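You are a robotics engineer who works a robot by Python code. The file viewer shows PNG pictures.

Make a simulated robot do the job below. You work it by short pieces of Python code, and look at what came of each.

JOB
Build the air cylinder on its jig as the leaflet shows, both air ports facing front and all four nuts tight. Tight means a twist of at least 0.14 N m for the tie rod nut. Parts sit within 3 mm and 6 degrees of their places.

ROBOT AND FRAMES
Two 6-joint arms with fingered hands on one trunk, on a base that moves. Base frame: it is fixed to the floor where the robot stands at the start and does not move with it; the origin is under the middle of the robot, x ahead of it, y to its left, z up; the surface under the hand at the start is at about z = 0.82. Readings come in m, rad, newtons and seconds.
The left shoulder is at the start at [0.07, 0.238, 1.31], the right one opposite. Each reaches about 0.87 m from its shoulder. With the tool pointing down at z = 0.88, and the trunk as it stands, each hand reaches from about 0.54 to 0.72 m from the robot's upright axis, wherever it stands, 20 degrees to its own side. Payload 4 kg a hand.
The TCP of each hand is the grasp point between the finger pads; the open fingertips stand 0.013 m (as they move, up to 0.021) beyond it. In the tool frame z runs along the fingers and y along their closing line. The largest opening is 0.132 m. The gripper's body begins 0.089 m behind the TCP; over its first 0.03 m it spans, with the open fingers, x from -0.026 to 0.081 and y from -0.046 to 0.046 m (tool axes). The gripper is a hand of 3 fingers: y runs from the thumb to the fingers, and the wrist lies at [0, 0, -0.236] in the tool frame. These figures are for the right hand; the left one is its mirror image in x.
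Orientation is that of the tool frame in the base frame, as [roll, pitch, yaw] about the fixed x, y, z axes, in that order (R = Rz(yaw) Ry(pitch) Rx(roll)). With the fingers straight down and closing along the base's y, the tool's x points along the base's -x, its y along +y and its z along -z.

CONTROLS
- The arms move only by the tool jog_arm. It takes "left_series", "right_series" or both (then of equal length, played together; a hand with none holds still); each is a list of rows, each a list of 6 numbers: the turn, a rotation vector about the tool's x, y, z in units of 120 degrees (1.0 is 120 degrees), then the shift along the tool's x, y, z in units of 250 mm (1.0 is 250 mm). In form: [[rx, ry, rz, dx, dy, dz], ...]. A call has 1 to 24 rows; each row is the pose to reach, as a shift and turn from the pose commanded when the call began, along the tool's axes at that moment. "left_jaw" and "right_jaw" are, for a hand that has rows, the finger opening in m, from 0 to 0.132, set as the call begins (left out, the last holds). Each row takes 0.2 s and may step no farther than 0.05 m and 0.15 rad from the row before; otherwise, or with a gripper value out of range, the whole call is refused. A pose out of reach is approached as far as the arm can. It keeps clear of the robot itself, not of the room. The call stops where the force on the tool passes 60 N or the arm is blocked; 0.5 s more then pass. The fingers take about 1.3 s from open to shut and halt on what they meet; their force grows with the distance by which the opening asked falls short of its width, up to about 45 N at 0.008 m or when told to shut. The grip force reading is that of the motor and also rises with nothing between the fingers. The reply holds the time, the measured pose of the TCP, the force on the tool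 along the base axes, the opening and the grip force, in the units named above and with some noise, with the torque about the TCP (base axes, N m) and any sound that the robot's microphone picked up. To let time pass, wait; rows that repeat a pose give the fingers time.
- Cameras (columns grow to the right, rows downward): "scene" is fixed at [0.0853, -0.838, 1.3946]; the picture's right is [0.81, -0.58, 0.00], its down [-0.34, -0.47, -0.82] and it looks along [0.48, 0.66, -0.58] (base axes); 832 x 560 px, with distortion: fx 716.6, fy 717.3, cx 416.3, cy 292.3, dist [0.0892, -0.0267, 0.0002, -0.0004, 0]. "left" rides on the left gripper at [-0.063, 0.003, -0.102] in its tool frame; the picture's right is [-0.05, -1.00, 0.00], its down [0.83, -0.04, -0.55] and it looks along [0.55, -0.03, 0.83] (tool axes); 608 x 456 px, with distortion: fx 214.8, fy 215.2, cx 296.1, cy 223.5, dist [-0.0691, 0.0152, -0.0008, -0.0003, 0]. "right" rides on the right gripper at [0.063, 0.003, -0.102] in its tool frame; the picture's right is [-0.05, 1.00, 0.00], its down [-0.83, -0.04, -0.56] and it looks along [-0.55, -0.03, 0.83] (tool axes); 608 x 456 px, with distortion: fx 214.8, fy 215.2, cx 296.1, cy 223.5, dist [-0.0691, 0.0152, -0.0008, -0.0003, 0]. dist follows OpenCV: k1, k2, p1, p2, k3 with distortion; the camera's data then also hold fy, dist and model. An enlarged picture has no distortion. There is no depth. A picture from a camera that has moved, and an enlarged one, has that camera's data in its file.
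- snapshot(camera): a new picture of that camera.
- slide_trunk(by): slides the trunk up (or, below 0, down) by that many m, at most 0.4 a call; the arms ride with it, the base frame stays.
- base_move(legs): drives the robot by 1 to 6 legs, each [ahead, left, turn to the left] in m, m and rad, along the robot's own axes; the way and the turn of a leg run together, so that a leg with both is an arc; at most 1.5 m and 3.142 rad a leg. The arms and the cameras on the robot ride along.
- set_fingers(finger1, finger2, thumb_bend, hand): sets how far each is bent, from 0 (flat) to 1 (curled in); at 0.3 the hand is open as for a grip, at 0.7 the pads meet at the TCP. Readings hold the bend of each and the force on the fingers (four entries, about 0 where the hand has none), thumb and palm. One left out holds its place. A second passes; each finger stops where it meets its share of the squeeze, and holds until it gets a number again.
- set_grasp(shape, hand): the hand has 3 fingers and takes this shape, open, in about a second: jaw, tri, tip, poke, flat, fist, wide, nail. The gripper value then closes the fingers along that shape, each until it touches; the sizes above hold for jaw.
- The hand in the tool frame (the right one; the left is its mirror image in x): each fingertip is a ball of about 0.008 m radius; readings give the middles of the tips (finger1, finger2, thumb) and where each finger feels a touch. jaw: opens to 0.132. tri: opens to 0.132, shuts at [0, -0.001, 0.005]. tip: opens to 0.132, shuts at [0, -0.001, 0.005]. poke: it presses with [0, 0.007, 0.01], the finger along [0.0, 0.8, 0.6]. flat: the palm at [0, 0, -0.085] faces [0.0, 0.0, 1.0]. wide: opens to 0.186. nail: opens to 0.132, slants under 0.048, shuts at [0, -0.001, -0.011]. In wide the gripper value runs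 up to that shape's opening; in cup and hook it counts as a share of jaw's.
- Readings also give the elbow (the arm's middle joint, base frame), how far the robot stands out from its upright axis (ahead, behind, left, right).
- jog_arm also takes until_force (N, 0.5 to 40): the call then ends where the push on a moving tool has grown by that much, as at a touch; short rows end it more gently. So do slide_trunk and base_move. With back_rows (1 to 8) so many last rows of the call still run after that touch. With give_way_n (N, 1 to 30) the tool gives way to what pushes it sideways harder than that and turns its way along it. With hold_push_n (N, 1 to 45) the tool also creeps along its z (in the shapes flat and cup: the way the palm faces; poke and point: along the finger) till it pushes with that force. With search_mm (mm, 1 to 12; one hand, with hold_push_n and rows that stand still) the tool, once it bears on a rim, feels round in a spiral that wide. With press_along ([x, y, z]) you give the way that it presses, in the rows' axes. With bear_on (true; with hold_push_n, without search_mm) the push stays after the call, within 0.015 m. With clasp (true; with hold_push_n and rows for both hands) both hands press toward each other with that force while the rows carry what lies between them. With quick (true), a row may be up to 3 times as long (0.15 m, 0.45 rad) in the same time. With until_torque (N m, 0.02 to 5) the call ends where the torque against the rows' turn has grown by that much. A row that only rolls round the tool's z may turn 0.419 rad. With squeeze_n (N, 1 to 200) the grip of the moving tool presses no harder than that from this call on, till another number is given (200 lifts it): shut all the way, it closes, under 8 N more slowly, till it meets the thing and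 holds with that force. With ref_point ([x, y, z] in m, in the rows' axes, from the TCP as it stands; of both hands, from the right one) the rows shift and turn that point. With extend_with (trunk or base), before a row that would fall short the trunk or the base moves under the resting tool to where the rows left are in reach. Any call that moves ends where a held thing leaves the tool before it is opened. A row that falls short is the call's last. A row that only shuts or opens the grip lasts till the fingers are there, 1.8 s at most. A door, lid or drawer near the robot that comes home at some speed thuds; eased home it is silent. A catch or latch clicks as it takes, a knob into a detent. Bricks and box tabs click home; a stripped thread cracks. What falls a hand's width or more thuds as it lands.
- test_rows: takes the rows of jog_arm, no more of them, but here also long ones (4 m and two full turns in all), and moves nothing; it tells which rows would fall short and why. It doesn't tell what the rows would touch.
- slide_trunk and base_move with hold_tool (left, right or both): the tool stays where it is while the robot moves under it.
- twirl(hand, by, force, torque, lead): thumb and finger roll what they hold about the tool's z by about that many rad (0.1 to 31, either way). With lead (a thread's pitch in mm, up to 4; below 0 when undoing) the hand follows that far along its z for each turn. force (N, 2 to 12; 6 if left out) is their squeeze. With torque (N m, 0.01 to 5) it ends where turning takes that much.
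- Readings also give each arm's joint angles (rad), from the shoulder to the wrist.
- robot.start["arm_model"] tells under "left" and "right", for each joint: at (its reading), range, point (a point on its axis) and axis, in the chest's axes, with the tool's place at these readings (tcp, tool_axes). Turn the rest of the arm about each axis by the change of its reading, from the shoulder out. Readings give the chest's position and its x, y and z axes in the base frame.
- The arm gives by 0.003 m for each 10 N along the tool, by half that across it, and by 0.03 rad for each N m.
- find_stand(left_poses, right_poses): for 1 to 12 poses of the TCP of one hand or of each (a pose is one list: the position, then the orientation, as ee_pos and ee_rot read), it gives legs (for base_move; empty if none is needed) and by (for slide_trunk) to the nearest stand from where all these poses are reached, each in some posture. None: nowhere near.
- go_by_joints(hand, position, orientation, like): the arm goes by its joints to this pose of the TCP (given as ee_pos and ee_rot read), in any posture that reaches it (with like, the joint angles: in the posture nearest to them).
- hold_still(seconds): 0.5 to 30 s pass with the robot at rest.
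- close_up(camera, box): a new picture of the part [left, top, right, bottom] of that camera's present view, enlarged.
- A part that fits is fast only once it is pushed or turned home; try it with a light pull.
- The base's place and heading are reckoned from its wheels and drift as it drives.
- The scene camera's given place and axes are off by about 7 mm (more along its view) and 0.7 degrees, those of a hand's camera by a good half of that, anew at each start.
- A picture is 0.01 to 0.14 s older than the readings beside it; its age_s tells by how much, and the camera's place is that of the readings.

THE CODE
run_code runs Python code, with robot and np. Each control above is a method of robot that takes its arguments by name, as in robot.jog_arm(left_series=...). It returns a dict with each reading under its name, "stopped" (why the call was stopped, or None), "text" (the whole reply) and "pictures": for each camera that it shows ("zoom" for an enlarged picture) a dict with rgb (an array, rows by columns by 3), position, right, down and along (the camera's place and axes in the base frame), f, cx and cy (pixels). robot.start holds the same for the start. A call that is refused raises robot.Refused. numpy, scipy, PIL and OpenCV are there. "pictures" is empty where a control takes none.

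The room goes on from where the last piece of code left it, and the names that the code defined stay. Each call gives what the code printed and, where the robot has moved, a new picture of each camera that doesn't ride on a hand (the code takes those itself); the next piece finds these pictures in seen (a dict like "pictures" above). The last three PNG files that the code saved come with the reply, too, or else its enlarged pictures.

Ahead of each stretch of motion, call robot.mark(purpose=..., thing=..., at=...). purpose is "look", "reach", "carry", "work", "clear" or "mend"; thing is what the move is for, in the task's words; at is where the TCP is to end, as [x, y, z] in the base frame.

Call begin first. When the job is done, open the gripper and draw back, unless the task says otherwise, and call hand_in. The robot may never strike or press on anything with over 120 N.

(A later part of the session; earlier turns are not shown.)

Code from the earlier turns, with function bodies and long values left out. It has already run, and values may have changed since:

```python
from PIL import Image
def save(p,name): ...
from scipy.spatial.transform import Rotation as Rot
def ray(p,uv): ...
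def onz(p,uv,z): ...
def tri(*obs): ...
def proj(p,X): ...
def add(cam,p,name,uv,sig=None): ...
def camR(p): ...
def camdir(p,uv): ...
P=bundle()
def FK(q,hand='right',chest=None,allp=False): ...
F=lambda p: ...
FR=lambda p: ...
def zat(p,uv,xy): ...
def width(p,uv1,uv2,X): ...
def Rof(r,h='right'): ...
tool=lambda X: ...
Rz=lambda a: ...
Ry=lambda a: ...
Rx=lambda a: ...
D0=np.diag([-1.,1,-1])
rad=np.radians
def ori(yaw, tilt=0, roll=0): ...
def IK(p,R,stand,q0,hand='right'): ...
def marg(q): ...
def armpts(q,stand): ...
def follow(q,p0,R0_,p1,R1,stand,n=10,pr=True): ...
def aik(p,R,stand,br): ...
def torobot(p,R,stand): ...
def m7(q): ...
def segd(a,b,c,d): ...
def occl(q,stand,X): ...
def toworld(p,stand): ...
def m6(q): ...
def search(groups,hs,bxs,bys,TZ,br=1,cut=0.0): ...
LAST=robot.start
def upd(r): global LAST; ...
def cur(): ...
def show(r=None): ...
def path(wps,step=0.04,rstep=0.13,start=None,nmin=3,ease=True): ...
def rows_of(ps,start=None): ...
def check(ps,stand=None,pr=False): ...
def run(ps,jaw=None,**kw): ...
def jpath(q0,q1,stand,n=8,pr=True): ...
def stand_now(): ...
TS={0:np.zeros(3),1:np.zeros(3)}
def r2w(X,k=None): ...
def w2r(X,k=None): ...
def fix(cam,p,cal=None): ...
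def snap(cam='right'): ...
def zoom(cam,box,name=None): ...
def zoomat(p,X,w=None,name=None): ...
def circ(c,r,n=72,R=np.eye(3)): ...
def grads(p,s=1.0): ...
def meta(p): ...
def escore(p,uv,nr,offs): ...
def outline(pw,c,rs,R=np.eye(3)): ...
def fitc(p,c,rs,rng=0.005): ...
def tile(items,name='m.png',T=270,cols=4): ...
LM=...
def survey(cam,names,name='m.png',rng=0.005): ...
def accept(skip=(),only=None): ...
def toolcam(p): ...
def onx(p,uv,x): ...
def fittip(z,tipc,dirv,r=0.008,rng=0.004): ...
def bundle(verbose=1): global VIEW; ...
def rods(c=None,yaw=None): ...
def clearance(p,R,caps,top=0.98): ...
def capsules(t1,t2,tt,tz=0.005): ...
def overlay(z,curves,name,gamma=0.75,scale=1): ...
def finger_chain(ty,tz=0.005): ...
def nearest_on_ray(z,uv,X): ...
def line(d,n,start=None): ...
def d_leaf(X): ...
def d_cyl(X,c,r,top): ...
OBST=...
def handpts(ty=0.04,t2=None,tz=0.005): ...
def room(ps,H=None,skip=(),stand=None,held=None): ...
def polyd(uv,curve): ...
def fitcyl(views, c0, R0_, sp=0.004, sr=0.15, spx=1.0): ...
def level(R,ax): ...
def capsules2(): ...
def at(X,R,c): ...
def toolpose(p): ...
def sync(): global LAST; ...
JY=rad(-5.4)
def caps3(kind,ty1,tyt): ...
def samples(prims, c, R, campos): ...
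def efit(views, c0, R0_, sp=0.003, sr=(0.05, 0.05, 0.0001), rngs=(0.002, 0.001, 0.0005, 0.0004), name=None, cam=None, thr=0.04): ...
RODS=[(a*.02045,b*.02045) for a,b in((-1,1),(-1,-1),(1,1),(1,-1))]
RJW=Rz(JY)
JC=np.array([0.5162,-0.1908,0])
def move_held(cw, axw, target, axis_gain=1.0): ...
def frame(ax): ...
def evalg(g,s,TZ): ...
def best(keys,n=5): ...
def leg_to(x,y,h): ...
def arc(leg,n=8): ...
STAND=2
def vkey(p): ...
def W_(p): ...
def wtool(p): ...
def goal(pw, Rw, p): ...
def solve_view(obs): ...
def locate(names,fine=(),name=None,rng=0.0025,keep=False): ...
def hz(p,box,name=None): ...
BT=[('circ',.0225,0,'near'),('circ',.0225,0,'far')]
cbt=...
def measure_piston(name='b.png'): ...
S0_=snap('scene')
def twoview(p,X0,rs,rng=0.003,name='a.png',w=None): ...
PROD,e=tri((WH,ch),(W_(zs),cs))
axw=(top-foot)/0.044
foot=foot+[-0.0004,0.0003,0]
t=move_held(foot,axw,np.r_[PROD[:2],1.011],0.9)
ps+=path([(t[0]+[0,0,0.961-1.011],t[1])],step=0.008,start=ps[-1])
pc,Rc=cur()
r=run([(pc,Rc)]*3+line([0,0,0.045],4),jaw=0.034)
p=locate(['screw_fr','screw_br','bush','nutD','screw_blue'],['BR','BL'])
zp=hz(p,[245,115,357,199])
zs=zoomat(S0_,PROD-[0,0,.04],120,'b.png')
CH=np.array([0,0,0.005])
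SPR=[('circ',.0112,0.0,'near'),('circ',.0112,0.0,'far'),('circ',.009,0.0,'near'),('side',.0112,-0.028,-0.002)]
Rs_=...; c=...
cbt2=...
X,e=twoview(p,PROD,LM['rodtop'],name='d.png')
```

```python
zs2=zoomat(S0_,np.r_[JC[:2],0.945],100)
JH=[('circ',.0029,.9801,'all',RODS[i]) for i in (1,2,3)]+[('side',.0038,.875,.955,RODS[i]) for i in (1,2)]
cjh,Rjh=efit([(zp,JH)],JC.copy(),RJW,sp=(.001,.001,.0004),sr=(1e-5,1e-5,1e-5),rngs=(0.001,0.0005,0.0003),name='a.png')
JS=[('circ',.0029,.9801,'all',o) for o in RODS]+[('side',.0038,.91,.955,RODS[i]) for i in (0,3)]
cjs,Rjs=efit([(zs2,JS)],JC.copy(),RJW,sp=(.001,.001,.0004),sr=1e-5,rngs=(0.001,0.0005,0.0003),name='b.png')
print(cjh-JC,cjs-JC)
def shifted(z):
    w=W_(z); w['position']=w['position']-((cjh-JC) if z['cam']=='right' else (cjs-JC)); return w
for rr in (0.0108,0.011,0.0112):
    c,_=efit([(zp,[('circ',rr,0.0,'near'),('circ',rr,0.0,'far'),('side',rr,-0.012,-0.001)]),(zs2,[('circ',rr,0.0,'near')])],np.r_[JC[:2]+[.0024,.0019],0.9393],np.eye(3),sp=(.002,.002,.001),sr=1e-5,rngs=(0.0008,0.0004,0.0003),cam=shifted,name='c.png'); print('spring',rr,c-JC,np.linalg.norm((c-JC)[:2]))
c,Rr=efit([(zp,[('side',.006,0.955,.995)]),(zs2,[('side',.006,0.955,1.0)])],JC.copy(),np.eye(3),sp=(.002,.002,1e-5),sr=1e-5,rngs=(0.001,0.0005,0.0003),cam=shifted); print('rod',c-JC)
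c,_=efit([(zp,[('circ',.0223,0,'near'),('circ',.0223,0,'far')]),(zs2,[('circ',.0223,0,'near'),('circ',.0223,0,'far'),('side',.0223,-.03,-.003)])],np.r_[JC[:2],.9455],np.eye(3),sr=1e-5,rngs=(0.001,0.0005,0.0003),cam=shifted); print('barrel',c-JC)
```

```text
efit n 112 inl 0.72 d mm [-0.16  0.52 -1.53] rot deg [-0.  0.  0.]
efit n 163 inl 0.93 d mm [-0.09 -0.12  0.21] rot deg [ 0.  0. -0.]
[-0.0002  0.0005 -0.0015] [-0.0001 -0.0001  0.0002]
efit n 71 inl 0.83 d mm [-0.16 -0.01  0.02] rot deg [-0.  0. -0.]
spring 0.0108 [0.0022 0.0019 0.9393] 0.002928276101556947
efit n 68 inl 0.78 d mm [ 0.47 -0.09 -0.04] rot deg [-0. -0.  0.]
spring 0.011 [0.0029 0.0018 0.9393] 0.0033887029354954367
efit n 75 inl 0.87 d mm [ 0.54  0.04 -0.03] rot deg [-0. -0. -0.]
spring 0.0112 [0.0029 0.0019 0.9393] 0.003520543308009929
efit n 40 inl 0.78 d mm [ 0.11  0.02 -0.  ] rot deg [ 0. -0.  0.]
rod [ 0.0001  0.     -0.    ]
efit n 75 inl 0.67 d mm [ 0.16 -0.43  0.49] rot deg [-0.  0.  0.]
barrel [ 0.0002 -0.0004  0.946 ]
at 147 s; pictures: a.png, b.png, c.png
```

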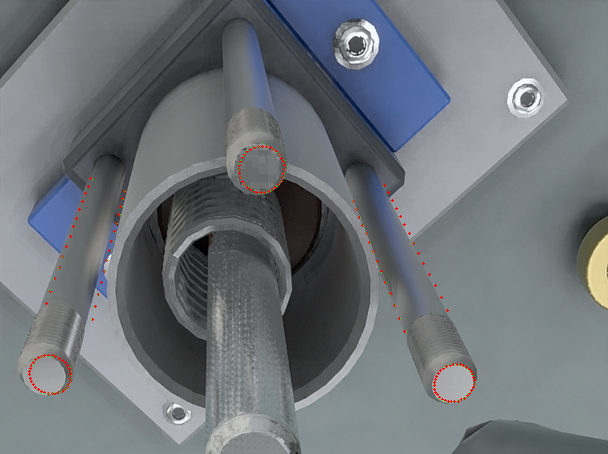

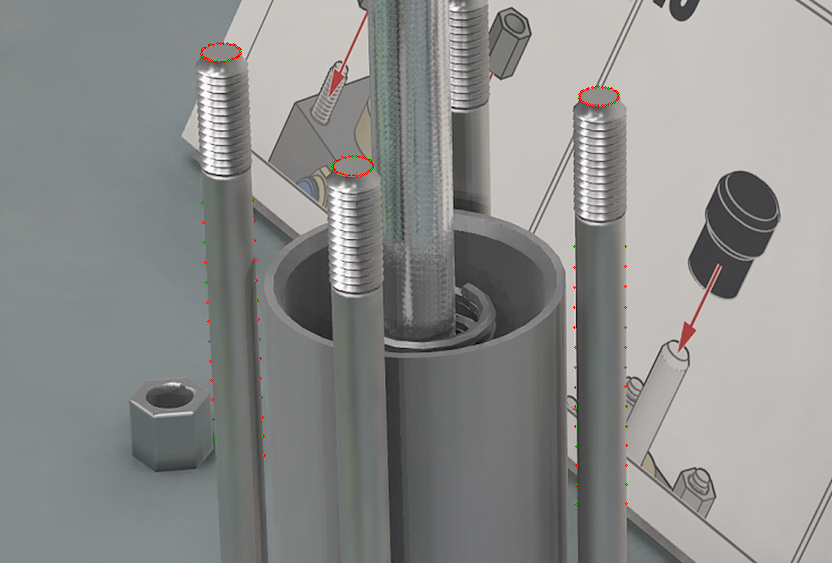

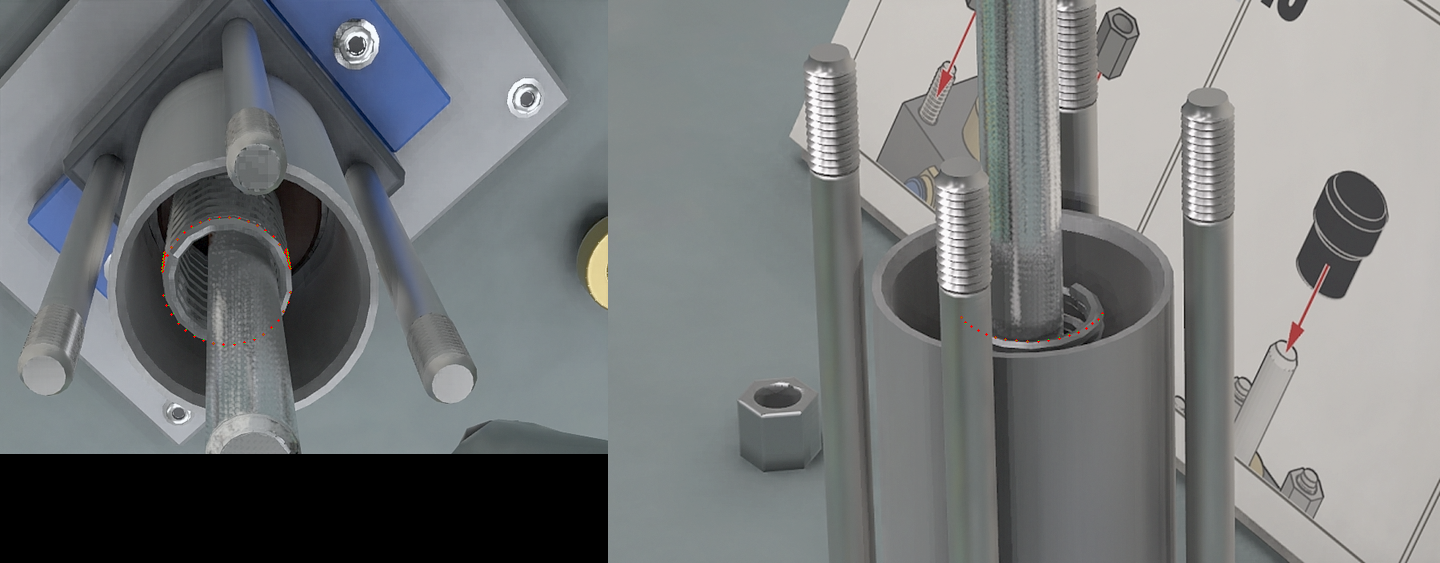

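```python
import inspect
show()
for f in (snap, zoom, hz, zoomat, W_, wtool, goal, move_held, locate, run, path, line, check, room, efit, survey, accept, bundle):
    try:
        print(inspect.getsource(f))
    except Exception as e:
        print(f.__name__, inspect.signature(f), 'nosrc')
```

```text
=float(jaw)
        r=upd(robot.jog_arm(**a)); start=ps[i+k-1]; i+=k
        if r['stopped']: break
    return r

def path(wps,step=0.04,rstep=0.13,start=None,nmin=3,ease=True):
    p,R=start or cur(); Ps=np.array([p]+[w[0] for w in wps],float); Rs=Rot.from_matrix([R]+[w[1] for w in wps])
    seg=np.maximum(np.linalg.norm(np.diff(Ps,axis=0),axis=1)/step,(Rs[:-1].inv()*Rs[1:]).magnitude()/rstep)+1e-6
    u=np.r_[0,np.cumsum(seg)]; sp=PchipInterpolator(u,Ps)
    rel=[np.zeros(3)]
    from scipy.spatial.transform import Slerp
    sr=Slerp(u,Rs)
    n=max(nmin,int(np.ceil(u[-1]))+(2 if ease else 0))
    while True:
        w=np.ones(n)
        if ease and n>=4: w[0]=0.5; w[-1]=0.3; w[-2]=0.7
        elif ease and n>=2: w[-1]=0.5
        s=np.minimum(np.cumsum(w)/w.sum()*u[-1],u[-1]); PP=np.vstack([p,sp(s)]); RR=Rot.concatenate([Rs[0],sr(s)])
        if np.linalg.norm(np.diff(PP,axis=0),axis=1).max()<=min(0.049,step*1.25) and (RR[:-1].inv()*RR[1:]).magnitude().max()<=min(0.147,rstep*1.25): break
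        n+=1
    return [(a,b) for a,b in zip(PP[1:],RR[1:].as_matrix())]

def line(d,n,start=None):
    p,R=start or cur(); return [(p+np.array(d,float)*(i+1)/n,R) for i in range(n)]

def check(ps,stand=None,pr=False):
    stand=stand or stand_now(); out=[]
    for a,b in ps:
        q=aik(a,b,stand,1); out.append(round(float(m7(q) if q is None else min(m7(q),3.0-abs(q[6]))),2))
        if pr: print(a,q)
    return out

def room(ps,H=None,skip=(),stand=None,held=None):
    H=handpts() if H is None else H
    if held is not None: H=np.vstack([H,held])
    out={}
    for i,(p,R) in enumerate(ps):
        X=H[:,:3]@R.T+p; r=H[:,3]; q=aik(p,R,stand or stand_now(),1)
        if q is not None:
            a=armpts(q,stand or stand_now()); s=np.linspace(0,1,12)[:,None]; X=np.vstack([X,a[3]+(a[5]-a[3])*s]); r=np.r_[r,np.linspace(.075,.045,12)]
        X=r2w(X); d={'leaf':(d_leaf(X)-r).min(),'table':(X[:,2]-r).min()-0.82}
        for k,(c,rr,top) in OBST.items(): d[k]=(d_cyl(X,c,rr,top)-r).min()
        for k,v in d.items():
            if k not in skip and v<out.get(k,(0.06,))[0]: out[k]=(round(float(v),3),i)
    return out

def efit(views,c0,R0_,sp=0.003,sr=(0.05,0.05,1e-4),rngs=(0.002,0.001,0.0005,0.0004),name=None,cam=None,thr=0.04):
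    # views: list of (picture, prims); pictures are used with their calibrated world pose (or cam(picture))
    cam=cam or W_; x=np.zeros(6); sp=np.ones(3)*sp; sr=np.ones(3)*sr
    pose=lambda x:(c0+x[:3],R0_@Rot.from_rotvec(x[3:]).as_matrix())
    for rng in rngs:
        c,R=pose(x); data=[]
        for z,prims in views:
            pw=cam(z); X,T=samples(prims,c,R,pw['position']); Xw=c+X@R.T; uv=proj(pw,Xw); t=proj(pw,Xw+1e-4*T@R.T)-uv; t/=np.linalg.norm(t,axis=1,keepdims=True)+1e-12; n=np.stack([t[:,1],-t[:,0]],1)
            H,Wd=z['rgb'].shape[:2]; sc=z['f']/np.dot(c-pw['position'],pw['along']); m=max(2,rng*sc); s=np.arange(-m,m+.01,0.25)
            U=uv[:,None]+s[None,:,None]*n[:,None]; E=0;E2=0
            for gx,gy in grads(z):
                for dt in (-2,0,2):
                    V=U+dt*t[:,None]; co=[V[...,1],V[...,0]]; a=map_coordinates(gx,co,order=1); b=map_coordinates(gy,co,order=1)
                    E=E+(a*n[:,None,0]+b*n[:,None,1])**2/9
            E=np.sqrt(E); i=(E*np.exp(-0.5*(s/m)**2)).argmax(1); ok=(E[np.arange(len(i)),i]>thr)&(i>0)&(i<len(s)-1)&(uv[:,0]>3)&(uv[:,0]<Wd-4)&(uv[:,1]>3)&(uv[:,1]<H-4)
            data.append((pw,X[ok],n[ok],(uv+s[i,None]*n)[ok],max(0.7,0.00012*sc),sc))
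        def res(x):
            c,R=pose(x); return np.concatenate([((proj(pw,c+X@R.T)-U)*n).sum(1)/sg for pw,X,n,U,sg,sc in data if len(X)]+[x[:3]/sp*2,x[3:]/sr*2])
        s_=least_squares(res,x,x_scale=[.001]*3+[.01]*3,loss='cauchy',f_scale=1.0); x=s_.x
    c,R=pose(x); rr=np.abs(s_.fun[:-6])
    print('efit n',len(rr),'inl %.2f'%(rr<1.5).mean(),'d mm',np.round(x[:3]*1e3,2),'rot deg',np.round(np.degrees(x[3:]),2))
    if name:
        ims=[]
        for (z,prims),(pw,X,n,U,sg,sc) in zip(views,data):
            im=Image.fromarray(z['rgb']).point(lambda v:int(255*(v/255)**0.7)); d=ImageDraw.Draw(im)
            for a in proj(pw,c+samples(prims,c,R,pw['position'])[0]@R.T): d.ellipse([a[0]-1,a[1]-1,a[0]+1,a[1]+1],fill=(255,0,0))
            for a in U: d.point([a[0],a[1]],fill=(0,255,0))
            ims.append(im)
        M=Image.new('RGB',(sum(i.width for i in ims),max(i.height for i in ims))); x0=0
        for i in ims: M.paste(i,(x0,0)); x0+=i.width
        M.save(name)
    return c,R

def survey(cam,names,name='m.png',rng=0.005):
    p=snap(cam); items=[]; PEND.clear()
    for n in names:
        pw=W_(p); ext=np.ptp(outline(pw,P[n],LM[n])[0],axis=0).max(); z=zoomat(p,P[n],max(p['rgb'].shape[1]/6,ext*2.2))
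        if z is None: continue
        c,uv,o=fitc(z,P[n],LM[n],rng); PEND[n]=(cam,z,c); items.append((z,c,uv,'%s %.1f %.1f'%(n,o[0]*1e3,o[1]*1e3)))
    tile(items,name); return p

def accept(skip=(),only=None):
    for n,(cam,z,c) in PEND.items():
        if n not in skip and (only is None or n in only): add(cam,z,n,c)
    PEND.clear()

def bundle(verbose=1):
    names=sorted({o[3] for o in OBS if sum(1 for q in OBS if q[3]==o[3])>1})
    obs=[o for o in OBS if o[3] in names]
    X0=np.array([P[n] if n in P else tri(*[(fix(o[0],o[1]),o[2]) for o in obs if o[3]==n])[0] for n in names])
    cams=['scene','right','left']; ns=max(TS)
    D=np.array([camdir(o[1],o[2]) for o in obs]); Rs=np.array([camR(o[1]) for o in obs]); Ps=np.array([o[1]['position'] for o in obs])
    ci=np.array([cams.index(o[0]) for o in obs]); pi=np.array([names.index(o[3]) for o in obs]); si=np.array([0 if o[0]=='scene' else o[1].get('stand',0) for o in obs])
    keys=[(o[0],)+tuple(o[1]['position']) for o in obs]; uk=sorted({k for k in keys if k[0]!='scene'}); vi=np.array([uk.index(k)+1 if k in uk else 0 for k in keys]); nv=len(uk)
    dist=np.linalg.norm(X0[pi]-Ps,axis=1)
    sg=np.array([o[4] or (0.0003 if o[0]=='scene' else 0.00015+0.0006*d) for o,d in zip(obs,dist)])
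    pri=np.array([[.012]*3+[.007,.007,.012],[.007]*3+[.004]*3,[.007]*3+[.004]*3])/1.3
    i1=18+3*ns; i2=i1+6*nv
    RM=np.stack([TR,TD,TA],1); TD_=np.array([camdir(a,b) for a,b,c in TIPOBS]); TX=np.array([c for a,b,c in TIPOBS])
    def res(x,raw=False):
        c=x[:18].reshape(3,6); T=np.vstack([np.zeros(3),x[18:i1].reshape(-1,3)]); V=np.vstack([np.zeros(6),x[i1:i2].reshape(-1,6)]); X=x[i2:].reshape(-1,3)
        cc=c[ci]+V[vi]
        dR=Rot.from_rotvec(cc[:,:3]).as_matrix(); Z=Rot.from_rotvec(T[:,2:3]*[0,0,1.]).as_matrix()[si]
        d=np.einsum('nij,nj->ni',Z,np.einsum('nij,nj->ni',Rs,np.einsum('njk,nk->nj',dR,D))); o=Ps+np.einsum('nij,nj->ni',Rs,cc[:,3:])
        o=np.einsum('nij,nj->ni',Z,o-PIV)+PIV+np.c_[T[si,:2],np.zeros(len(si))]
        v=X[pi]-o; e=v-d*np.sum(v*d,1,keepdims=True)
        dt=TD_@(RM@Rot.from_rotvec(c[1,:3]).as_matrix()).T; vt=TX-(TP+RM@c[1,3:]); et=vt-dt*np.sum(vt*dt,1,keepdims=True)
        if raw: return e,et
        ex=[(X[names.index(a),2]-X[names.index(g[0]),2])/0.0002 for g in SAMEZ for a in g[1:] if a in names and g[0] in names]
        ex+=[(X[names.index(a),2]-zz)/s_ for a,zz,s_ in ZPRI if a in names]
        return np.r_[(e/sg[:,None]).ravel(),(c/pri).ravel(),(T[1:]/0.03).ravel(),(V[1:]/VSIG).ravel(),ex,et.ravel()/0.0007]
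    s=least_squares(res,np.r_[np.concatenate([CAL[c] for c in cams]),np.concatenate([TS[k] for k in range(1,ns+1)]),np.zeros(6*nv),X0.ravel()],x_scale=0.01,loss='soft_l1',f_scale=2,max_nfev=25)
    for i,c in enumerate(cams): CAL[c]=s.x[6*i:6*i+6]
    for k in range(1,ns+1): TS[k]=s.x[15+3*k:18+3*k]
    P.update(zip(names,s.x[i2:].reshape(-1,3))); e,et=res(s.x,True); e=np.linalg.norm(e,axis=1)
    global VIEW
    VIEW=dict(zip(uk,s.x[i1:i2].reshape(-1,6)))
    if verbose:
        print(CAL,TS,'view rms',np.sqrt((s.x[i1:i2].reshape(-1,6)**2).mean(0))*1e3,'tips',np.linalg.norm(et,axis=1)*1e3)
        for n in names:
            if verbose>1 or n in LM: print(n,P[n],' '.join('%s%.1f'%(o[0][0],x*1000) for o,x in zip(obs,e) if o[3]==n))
at 147 s; pictures: none, as the robot has not moved
```

```python
show()
```

```text
stopped: None | t 146.9 pos [0.5145, -0.2024, 1.0307] rot [176.8  -0.9 -45.2] F [-0.3, -0.4, 0.6] T [0.02, -0.02, -0.01] open 0.0325 grip 0.2
  tips [[0.0115, 0.0246, -0.0106], [-0.012, 0.0246, -0.0106], [0.0003, -0.0268, -0.0118]] bend [0.65, 0.65, 0.46] ff [0.0, 0.1, 0.0, 0.0, 0.0, 0.0] q [0.356, 0.609, 0.0, 1.297, -2.574, 1.754, 0.204] chest z 1.4873
at 147 s; pictures: none, as the robot has not moved
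```

```python
ps_=snap('scene'); pr_=snap('right')
Image.fromarray(ps_['rgb']).save('a.png')
z=zoomat(ps_,np.array([JC[0],JC[1],0.96]),140,'b.png')
z2=zoomat(pr_,np.array([JC[0],JC[1],0.96]),160,'c.png')
print(OBST)
```

```text
{'head': (array([ 0.6225, -0.4824,  0.8445]), 0.048, 0.845), 'knob': (array([ 0.4089, -0.4296,  0.8448]), 0.013, 0.846), 'bush': (array([ 0.4183, -0.2388,  0.8406]), 0.013, 0.842), 'jig': (array([ 0.5154, -0.19  ,  0.    ]), 0.034, 0.981), 'jigbase': (array([ 0.5154, -0.19  ,  0.    ]), 0.06, 0.853), 'prod': (array([ 0.5162, -0.1908,  0.    ]), 0.007, 1.008)}
at 147 s; pictures: a.png, b.png, c.png
```

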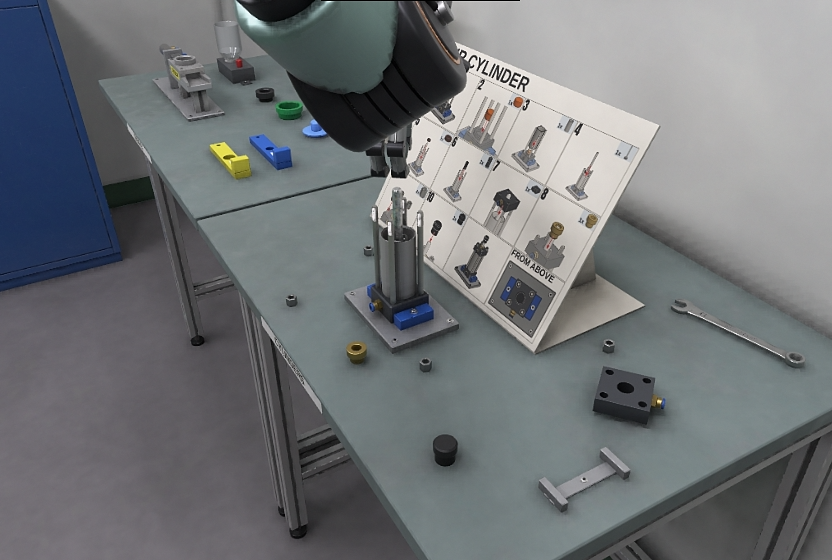

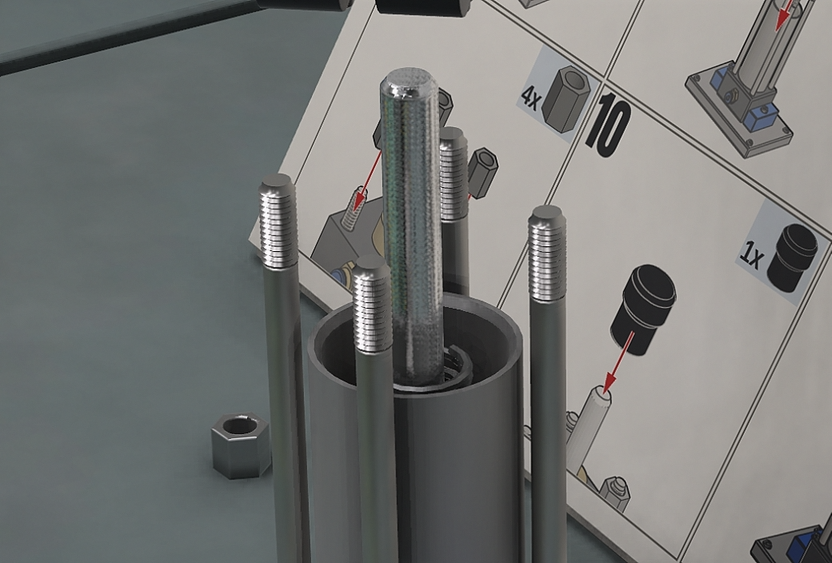

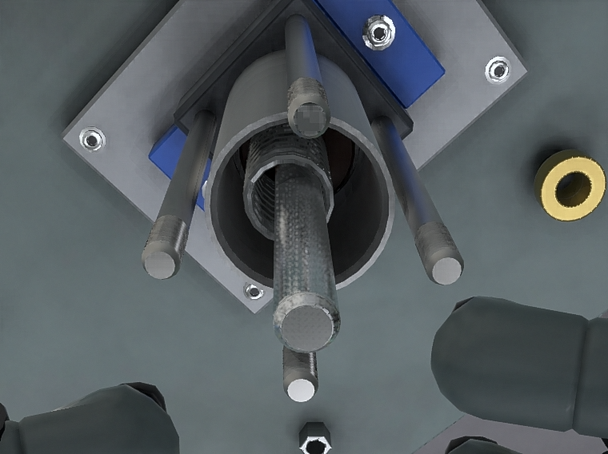

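```python
def avgzoom(cam,box,n=6):
    zs=[zoom(cam,box) for _ in range(n)]
    z=dict(zs[0]); z['rgb']=np.mean([a['rgb'].astype(float) for a in zs],0).astype(np.uint8); return z
def gam(a,g=0.6): return (255*(a/255.)**g).astype(np.uint8)
X=np.array([JC[0],JC[1],0.9393])
u,v=proj(W_(pr_),X)[0]; w=608/7.5; h=w*456/608
zh=avgzoom('right',[u-w/2,v-h/2,u+w/2,v+h/2]); zh['position']=pr_['position']
u,v=proj(W_(ps_),X)[0]; w=832/12; h=w*560/832
zs=avgzoom('scene',[u-w/2,v-h/2,u+w/2,v+h/2])
Image.fromarray(gam(zh['rgb'])).resize((1216,912),Image.BICUBIC).save('a.png')
Image.fromarray(gam(zs['rgb'])).resize((1248,840),Image.BICUBIC).save('b.png')
print(zh['f'],zs['f'],zh['rgb'].shape,zs['rgb'].shape)
for z in (zh,zs):
    w_=W_(z); print(w_['position'],w_['right'],z['f']/np.dot(X-w_['position'],w_['along'])/1000)
```

```text
1575.8 8521.4 (454, 608, 3) (563, 832, 3)
[ 0.5622 -0.2352  1.1302] [-0.7413 -0.6694  0.0487] 8.096649311102977
[ 0.082  -0.8417  1.3918] [ 0.8122 -0.5833 -0.0085] 9.458218152649547
at 147 s; pictures: a.png, b.png
```

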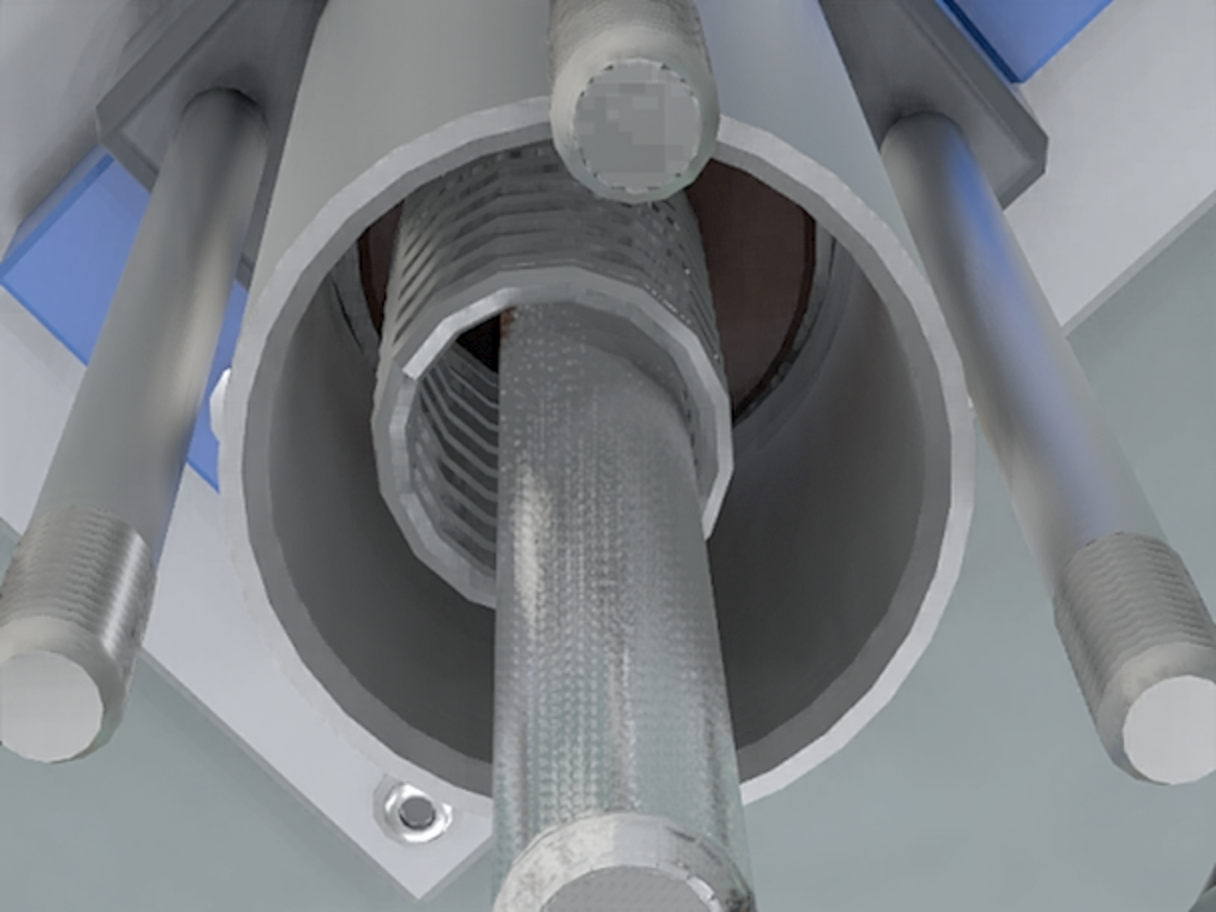

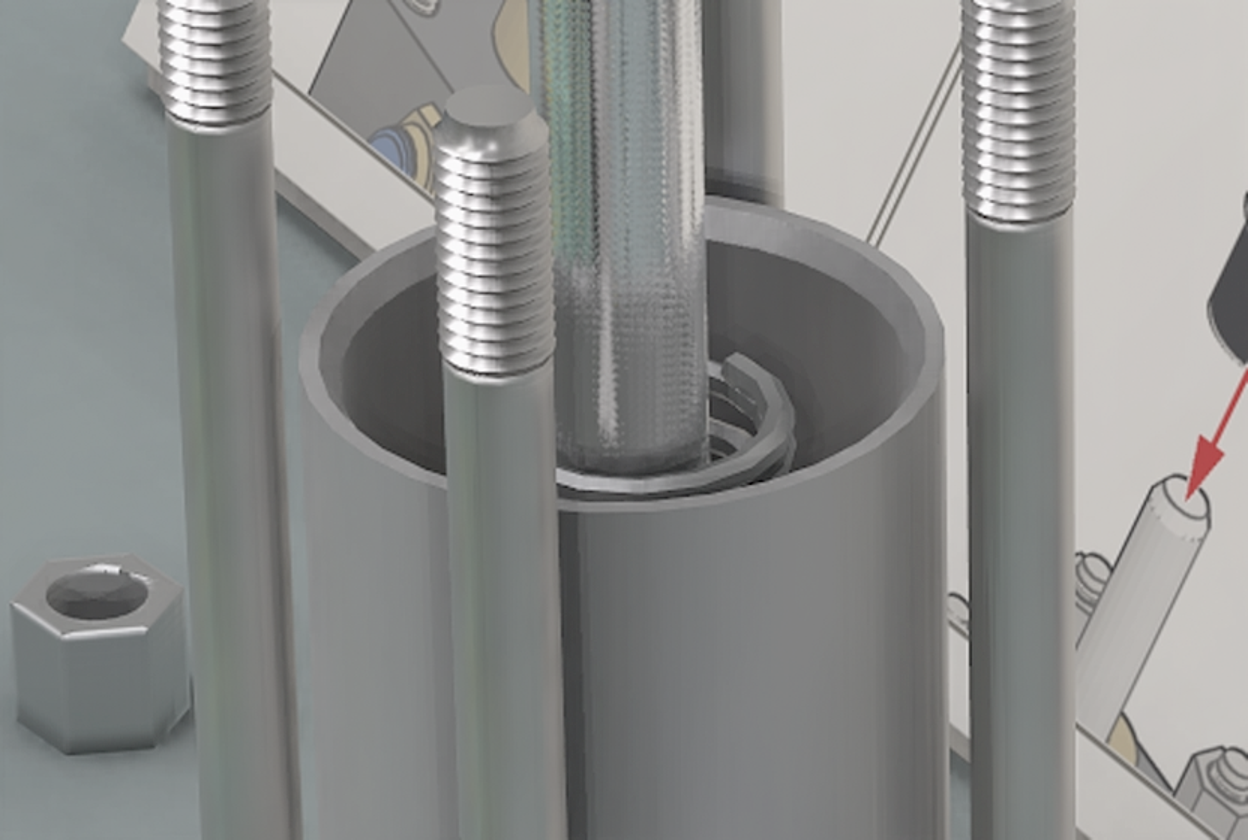

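```python
print({k:np.round(v,4).tolist() for k,v in P.items()})
print(LM)
z=zoomat(ps_,np.array([0.6228,-0.4824,0.835]),130,'a.png')
```

```text
{'bluebig': [0.614, 0.3961, 0.8316], 'bluec1': [0.5925, 0.3229, 0.8196], 'bluec2': [0.6212, 0.3191, 0.8199], 'bluehole': [0.6202, 0.4613, 0.8312], 'bumper': [0.7445, -0.481, 0.8319], 'bush': [0.4193, -0.2378, 0.8398], 'cradle': [0.5038, -0.5357, 0.8237], 'disc': [0.7394, 0.4344, 0.8459], 'head': [0.623, -0.4821, 0.844], 'knob': [0.4092, -0.429, 0.8441], 'nutA': [0.4102, -0.0825, 0.8318], 'nutB': [0.5665, -0.0337, 0.8319], 'nutC': [0.6833, -0.4069, 0.8318], 'ring': [0.5364, -0.4017, 0.8292], 'ringsp': [0.8426, -0.5515, 0.8303], 'rodtop': [0.4359, -0.3598, 0.9545], 'screw_blue': [0.5129, -0.228, 0.8503], 'screw_br': [0.5519, -0.2545, 0.8336], 'screw_fl': [0.4817, -0.1249, 0.8335], 'screw_fr': [0.4701, -0.247, 0.8335], 'spring': [0.3996, -0.511, 0.8625], 'spig': [0.5166, -0.1902, 0.865], 'nutD': [0.4783, -0.301, 0.8318], 'barrel': [0.8643, -0.3347, 0.9052], 'FL': [0.4979, -0.1681, 0.98], 'FR': [0.494, -0.2089, 0.98], 'BL': [0.5388, -0.1718, 0.98], 'BR': [0.5349, -0.2126, 0.98]}
{'bumper': [(0.0117, -0.0007)], 'ring': [0.00725, 0.0165], 'bush': [0.0066, 0.012], 'head': [0.0094], 'knob': [0.0112], 'nutA': [0.0043], 'nutB': [0.0043], 'nutC': [0.0043], 'nutD': [0.0043], 'spig': [0.014, 0.018, (0.0125, -0.0015), (0.0195, -0.0015)], 'screw_fr': [0.0018, (0.0045, -0.002)], 'screw_br': [0.0018, (0.0045, -0.002)], 'screw_fl': [0.0018, (0.0045, -0.002)], 'screw_blue': [0.0018, (0.0045, -0.002)], 'cradle': [0.0018, (0.0045, -0.002)], 'barrel': [0.02, 0.0225], 'spring': [0.0093, 0.011], 'FL': [0.0028], 'FR': [0.0028], 'BL': [0.0028], 'BR': [0.0028], 'rodtop': [0.0043, (0.00575, -0.0015)]}
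at 147 s; pictures: a.png
```

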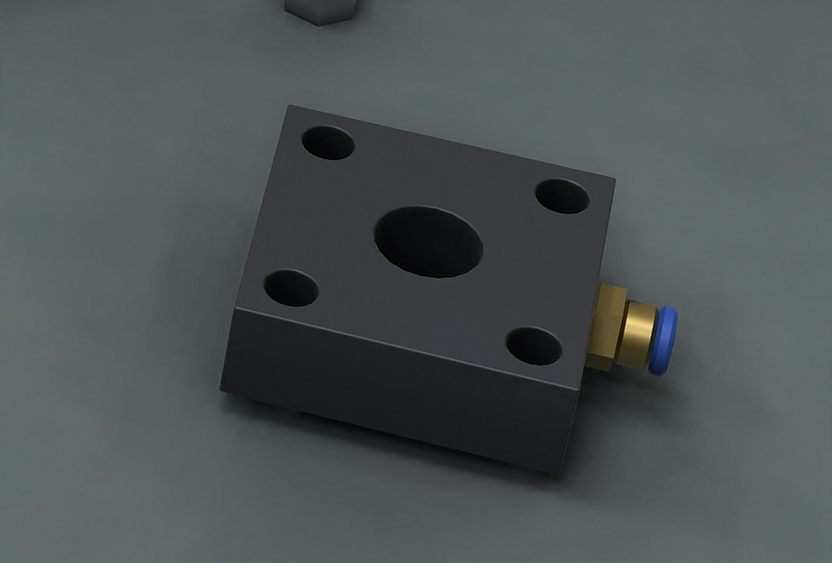

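```python
a=0.0285; b=0.02045
def HEADP(a=0.0285,b=0.02045,rh=0.0047,rc=0.0094,edges=(0,1,2,3),holes=(0,1,2,3),centre=True):
    C=[(a,a),(-a,a),(-a,-a),(a,-a)]; Hh=[(b,b),(-b,b),(-b,-b),(b,-b)]
    return [('seg',C[i]+(0,),C[(i+1)%4]+(0,)) for i in edges]+[('circ',rh,0,'all',Hh[i]) for i in holes]+([('circ',rc,0,'all')] if centre else [])
zH=avgzoom('scene',[560,355,690,442])
c,R=efit([(zH,HEADP())],P['head'],Rz(rad(123)),sp=(0.003,0.003,0.0003),sr=(1e-4,1e-4,0.1),name='a.png',thr=0.01)
print(c,np.degrees(np.arctan2(R[1,0],R[0,0])))
HC,HY=c,np.degrees(np.arctan2(R[1,0],R[0,0]))
Rg=ori(HY-np.degrees(TS[STAND][2])); pg=w2r([HC[0],HC[1],0.8345])+[0,0,0.005]; print(pg)
p0,R0=cur()
for zz in (0.90,0.89,0.885):
    ps=path([((0.535,-0.29,1.035),ori(131)),((pg[0]-0.008,pg[1]+0.03,0.95),ori(125)),((pg[0],pg[1],zz),Rg)])
    print(zz,len(ps),check(ps),room(ps,handpts(0.05)))
st=stand_now()
for dz in (0.04,0.05,0.06): print(dz,check([(pg,Rg)],stand=st[:3]+(st[3]-dz,)))
```

```text
efit n 225 inl 0.86 d mm [-2.07 -1.29  2.08] rot deg [-0.    0.    0.09]
[ 0.6209 -0.4834  0.8461] 123.09288667457895
[ 0.6143 -0.4952  0.8395]
0.9 11 [0.27, 0.35, 0.47, 0.59, 0.72, 0.82, 0.83, 0.83, 0.69, 0.55, 0.48] {'jig': (0.037, 0), 'prod': (0.032, 0), 'leaf': (0.035, 6), 'head': (0.041, 10)}
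0.89 12 [0.27, 0.34, 0.45, 0.56, 0.68, 0.79, 0.82, 0.83, 0.78, 0.64, 0.49, 0.41] {'jig': (0.037, 0), 'prod': (0.032, 0), 'leaf': (0.036, 7), 'head': (0.031, 11), 'table': (0.056, 11)}
0.885 12 [0.27, 0.34, 0.45, 0.56, 0.69, 0.8, 0.82, 0.83, 0.77, 0.62, 0.46, 0.38] {'jig': (0.037, 0), 'prod': (0.032, 0), 'leaf': (0.037, 7), 'head': (0.026, 11), 'table': (0.051, 11)}
0.04 [0.33]
0.05 [0.41]
0.06 [0.48]
at 147 s; pictures: a.png
```

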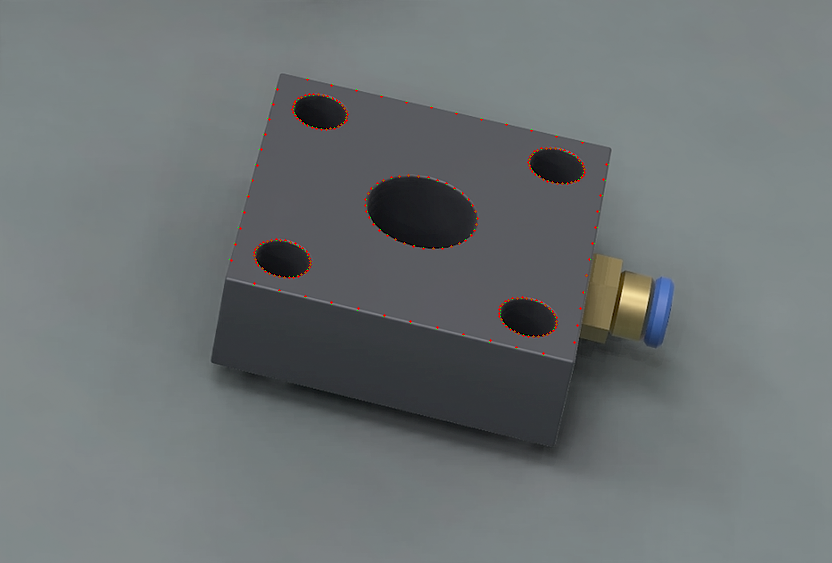

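```python
HC=P['head'].copy(); HY=123.1
Rg=ori(HY-np.degrees(TS[STAND][2])); pg=w2r([HC[0],HC[1],0.8345])+[0,0,0.005]
robot.mark(purpose='reach',thing='head cap',at=[float(x) for x in pg])
upd(robot.set_grasp(shape='jaw',hand='right')); show()
ps=path([((0.530,-0.29,1.035),ori(131)),((pg[0]-0.014,pg[1]+0.03,0.95),ori(125)),((pg[0],pg[1],0.885),Rg)])
print(room(ps,handpts(0.065)))
r=run(ps,jaw=0.085,squeeze_n=20); show()
p1=snap(); Image.fromarray(p1['rgb']).save('a.png')
```

```text
stopped: None | t 147.8 pos [0.5144, -0.2024, 1.0302] rot [176.8  -0.9 -45.2] F [-0.1, -0.7, 0.4] T [0.0, -0.02, 0.01] open 0.1302 grip 0.2
  tips [[0.0124, 0.0713, 0.0061], [-0.0114, 0.0705, 0.0059], [0.0003, -0.0739, 0.0052]] bend [0.32, 0.32, 0.31] ff [0.0, 0.1, 0.0, 0.0, 0.1, 0.0] q [0.356, 0.609, 0.0, 1.295, -2.574, 1.752, 0.204] chest z 1.4873
{'jig': (0.041, 0), 'prod': (0.044, 0), 'leaf': (0.026, 7), 'head': (0.03, 11), 'table': (0.051, 11)}
stopped: None | t 150.8 pos [0.6164, -0.4931, 0.8831] rot [179.9   0.3 -57.2] F [-0.1, -0.8, -0.9] T [-0.03, -0.01, -0.02] open 0.0832 grip 0.1
  tips [[0.0117, 0.0501, 0.0043], [-0.0125, 0.0494, 0.0055], [-0.0001, -0.052, 0.004]] bend [0.44, 0.44, 0.45] ff [0.1, 0.0, 0.0, 0.0, 0.1, 0.1] q [-0.017, 0.904, 0.0, 0.667, -2.004, 1.052, -0.223] chest z 1.4872
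at 151 s; pictures: scene, a.png
```

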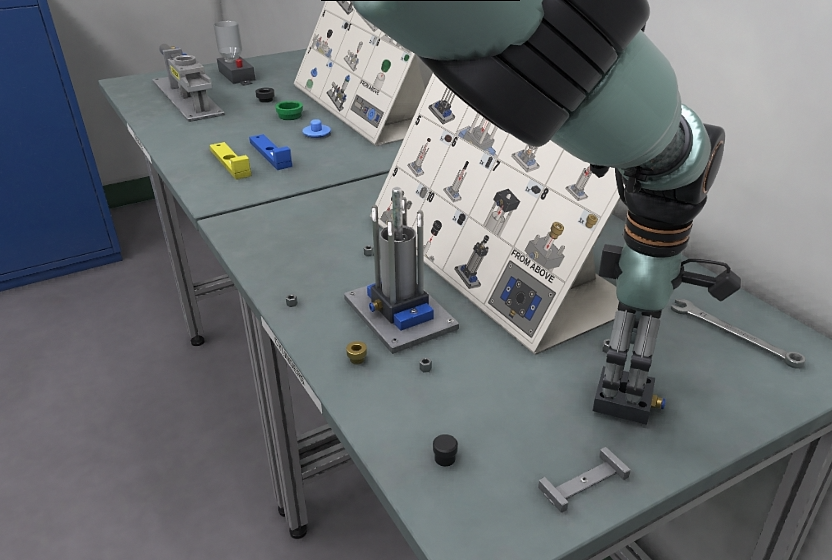

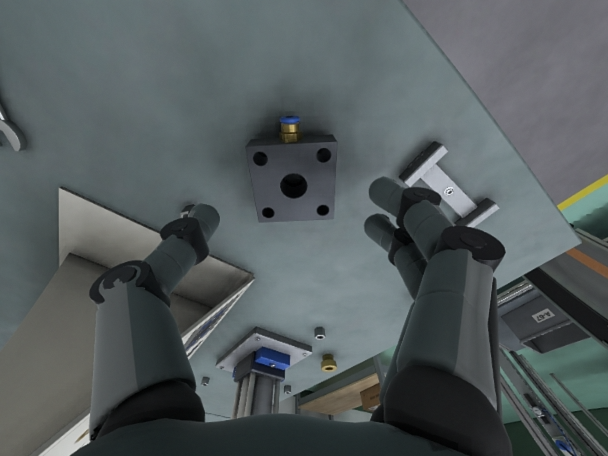

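```python
def HEADP(a=0.0286,b=0.0205,rh=0.0047,rc=0.0094,edges=(0,1,2,3),holes=(0,1,2,3),centre=True):
    C=[(a,a),(-a,a),(-a,-a),(a,-a)]; Hh=[(b,b),(-b,b),(-b,-b),(b,-b)]
    return [('seg',C[i]+(0,),C[(i+1)%4]+(0,)) for i in edges]+[('circ',rh,0,'all',Hh[i]) for i in holes]+([('circ',rc,0,'all')] if centre else [])
z1=hz(p1,[205,105,385,240])
c,R=efit([(z1,HEADP())],HC,Rz(rad(HY)),sp=0.004,sr=(0.02,0.02,0.1),rngs=(0.003,0.0015,0.0007,0.0004),name='a.png',thr=0.01)
pt,Rt=wtool(p1); print('head in tool',Rt.T@(c-pt),np.degrees(Rot.from_matrix(Rt.T@R@D0).as_rotvec()),c,pt)
```

```text
efit n 228 inl 0.97 d mm [-0.34 -0.43  1.46] rot deg [-0.    0.16  0.21]
head in tool [0.0024 0.0002 0.0373] [0.2058 0.5212 0.0986] [ 0.6226 -0.4826  0.8455] [ 0.6217 -0.4806  0.8828]
at 151 s; pictures: a.png
```

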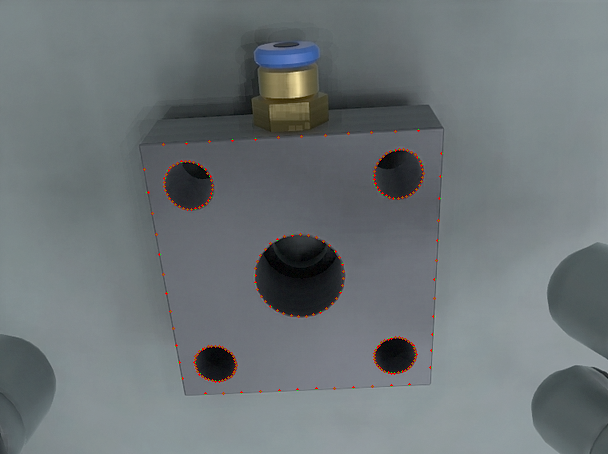

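```python
r=upd(robot.slide_trunk(by=-0.043)); show()
p,R=cur()
r=run([(p,R)]*1,jaw=0.04,squeeze_n=22); show()
p2=snap(); Image.fromarray(p2['rgb']).save('a.png')
```

```text
stopped: None | t 151.9 pos [0.6153, -0.4933, 0.8407] rot [179.9   0.2 -57.2] F [0.2, 0.0, 0.7] T [-0.04, 0.01, 0.02] open 0.0832 grip 0.1
  tips [[0.0117, 0.0501, 0.0043], [-0.0125, 0.0494, 0.0055], [-0.0001, -0.052, 0.004]] bend [0.44, 0.44, 0.45] ff [0.0, 0.0, 0.0, 0.0, 0.0, 0.0] q [-0.021, 0.906, 0.0, 0.67, -2.004, 1.052, -0.22] chest z 1.4451
stopped: None | t 153.9 pos [0.6156, -0.4908, 0.8399] rot [179.9   0.2 -57.2] F [0.2, 0.3, 0.6] T [0.02, 0.0, -0.03] open 0.0523 grip 21.9
  tips [[0.0126, 0.033, 0.006], [-0.0121, 0.0328, 0.0054], [0.0008, -0.0358, 0.004]] bend [0.55, 0.55, 0.54] ff [10.1, 10.3, 0.1, 0.0, 20.4, 0.0] q [-0.03, 0.906, 0.0, 0.684, -2.004, 1.052, -0.209] chest z 1.4453
at 154 s; pictures: scene, a.png
```

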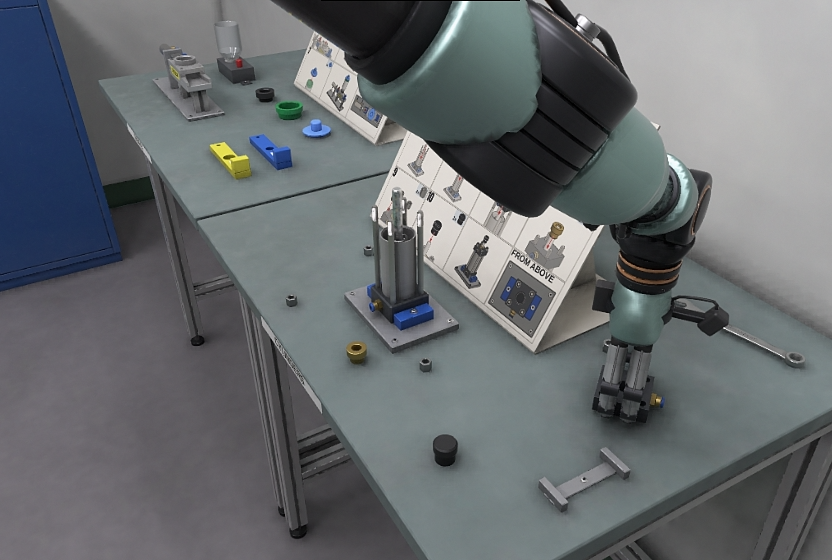

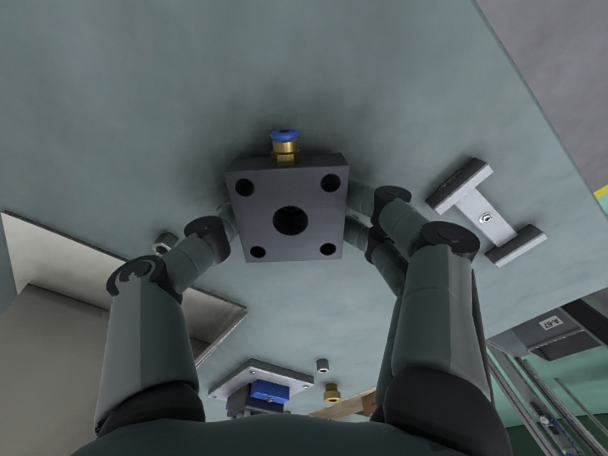

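```python
def headfit(p,c0,R0,name='a.png',box=(195,115,385,275),prims=None,rngs=(0.002,0.001,0.0005,0.0003)):
    z=hz(p,box); return efit([(z,prims or HEADP())],c0,R0,sp=0.004,sr=(0.05,0.05,0.1),rngs=rngs,name=name,cam=toolcam,thr=0.01)
ch,Rh=headfit(p2,np.array([0.002,0,-0.005]),D0.T.copy()); print(ch,np.degrees(Rot.from_matrix(Rh@D0).as_rotvec()))
held=np.array([[x,y,0.008,0.013] for x in (-.022,0,.022) for y in (-.022,0,.022)]+[[.045,0,.006,.008]])
st=stand_now(); stt=st[:3]+(1.487,)
p0,R0=cur(); s0=(p0+[0,0,0.042],R0)
Rp=ori(JY-np.degrees(TS[STAND][2])); pj=w2r([JC[0],JC[1],1.037]); print(pj)
ps=path([((0.575,-0.465,0.95),ori(100)),((0.525,-0.34,1.025),ori(45)),((pj[0],pj[1]-0.045,1.04),ori(8)),(pj,Rp)],start=s0)
print(len(ps),check(ps,stt),room(ps,handpts(0.036),skip=('head',),stand=stt,held=held))
```

```text
efit n 228 inl 0.96 d mm [ 0.03 -1.02 -0.98] rot deg [-0.35  0.18 -0.12]
[ 0.002 -0.001 -0.006] [0.3451 0.1843 0.1181]
[ 0.5122 -0.2016  1.037 ]
19 [0.49, 0.72, 0.75, 0.67, 0.61, 0.58, 0.58, 0.62, 0.69, 0.77, 0.72, 0.63, 0.56, 0.5, 0.44, 0.38, 0.32, 0.29, 0.29] {'table': (0.053, 0), 'jig': (0.035, 18), 'prod': (0.008, 18)}
at 154 s; pictures: a.png
```

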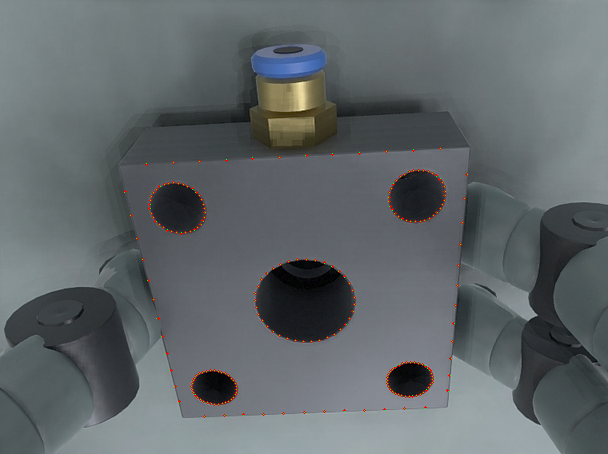

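```python
pj,_=at(w2r([JC[0]+0.0003,JC[1]+0.0004,1.042]),Rp,ch)
robot.mark(purpose='carry',thing='head cap',at=[float(pj[0]),float(pj[1]),0.96])
r=upd(robot.slide_trunk(by=0.042)); show()
ps=path([((0.575,-0.465,0.95),ori(100)),((0.525,-0.34,1.025),ori(45)),((pj[0],pj[1]-0.045,1.04),ori(8)),(pj,Rp)],step=0.035)
if not r['stopped'] and LAST['right_grip_force']>10 if 'right_grip_force' in LAST else True:
    r=run(ps); show()
p3=snap(); Image.fromarray(p3['rgb']).save('a.png')
ps_=snap('scene'); z=zoomat(ps_,np.array([JC[0],JC[1],1.0]),150,'b.png')
```

```text
stopped: None | t 155.1 pos [0.6165, -0.4908, 0.8825] rot [179.9   0.2 -57.2] F [0.1, 0.0, -2.2] T [-0.02, 0.0, -0.02] open 0.0523 grip 22.1
  tips [[0.0126, 0.033, 0.006], [-0.0121, 0.0328, 0.0054], [0.0008, -0.0358, 0.004]] bend [0.55, 0.55, 0.54] ff [10.2, 10.3, 0.0, 0.0, 20.4, 0.0] q [-0.028, 0.908, 0.0, 0.684, -2.004, 1.054, -0.209] chest z 1.4857
stopped: None | t 159.4 pos [0.5137, -0.2002, 1.037] rot [-180.    -0.2  179.4] F [0.4, 0.3, -2.3] T [0.0, 0.0, 0.0] open 0.0521 grip 21.9
  tips [[0.0126, 0.033, 0.006], [-0.0121, 0.0328, 0.0054], [0.0008, -0.0358, 0.004]] bend [0.55, 0.55, 0.54] ff [9.8, 10.1, 0.0, 0.1, 20.0, 0.0] q [0.305, 0.646, 0.0, 1.384, -2.519, 1.724, 2.613] chest z 1.4847
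at 159 s; pictures: scene, a.png, b.png
```

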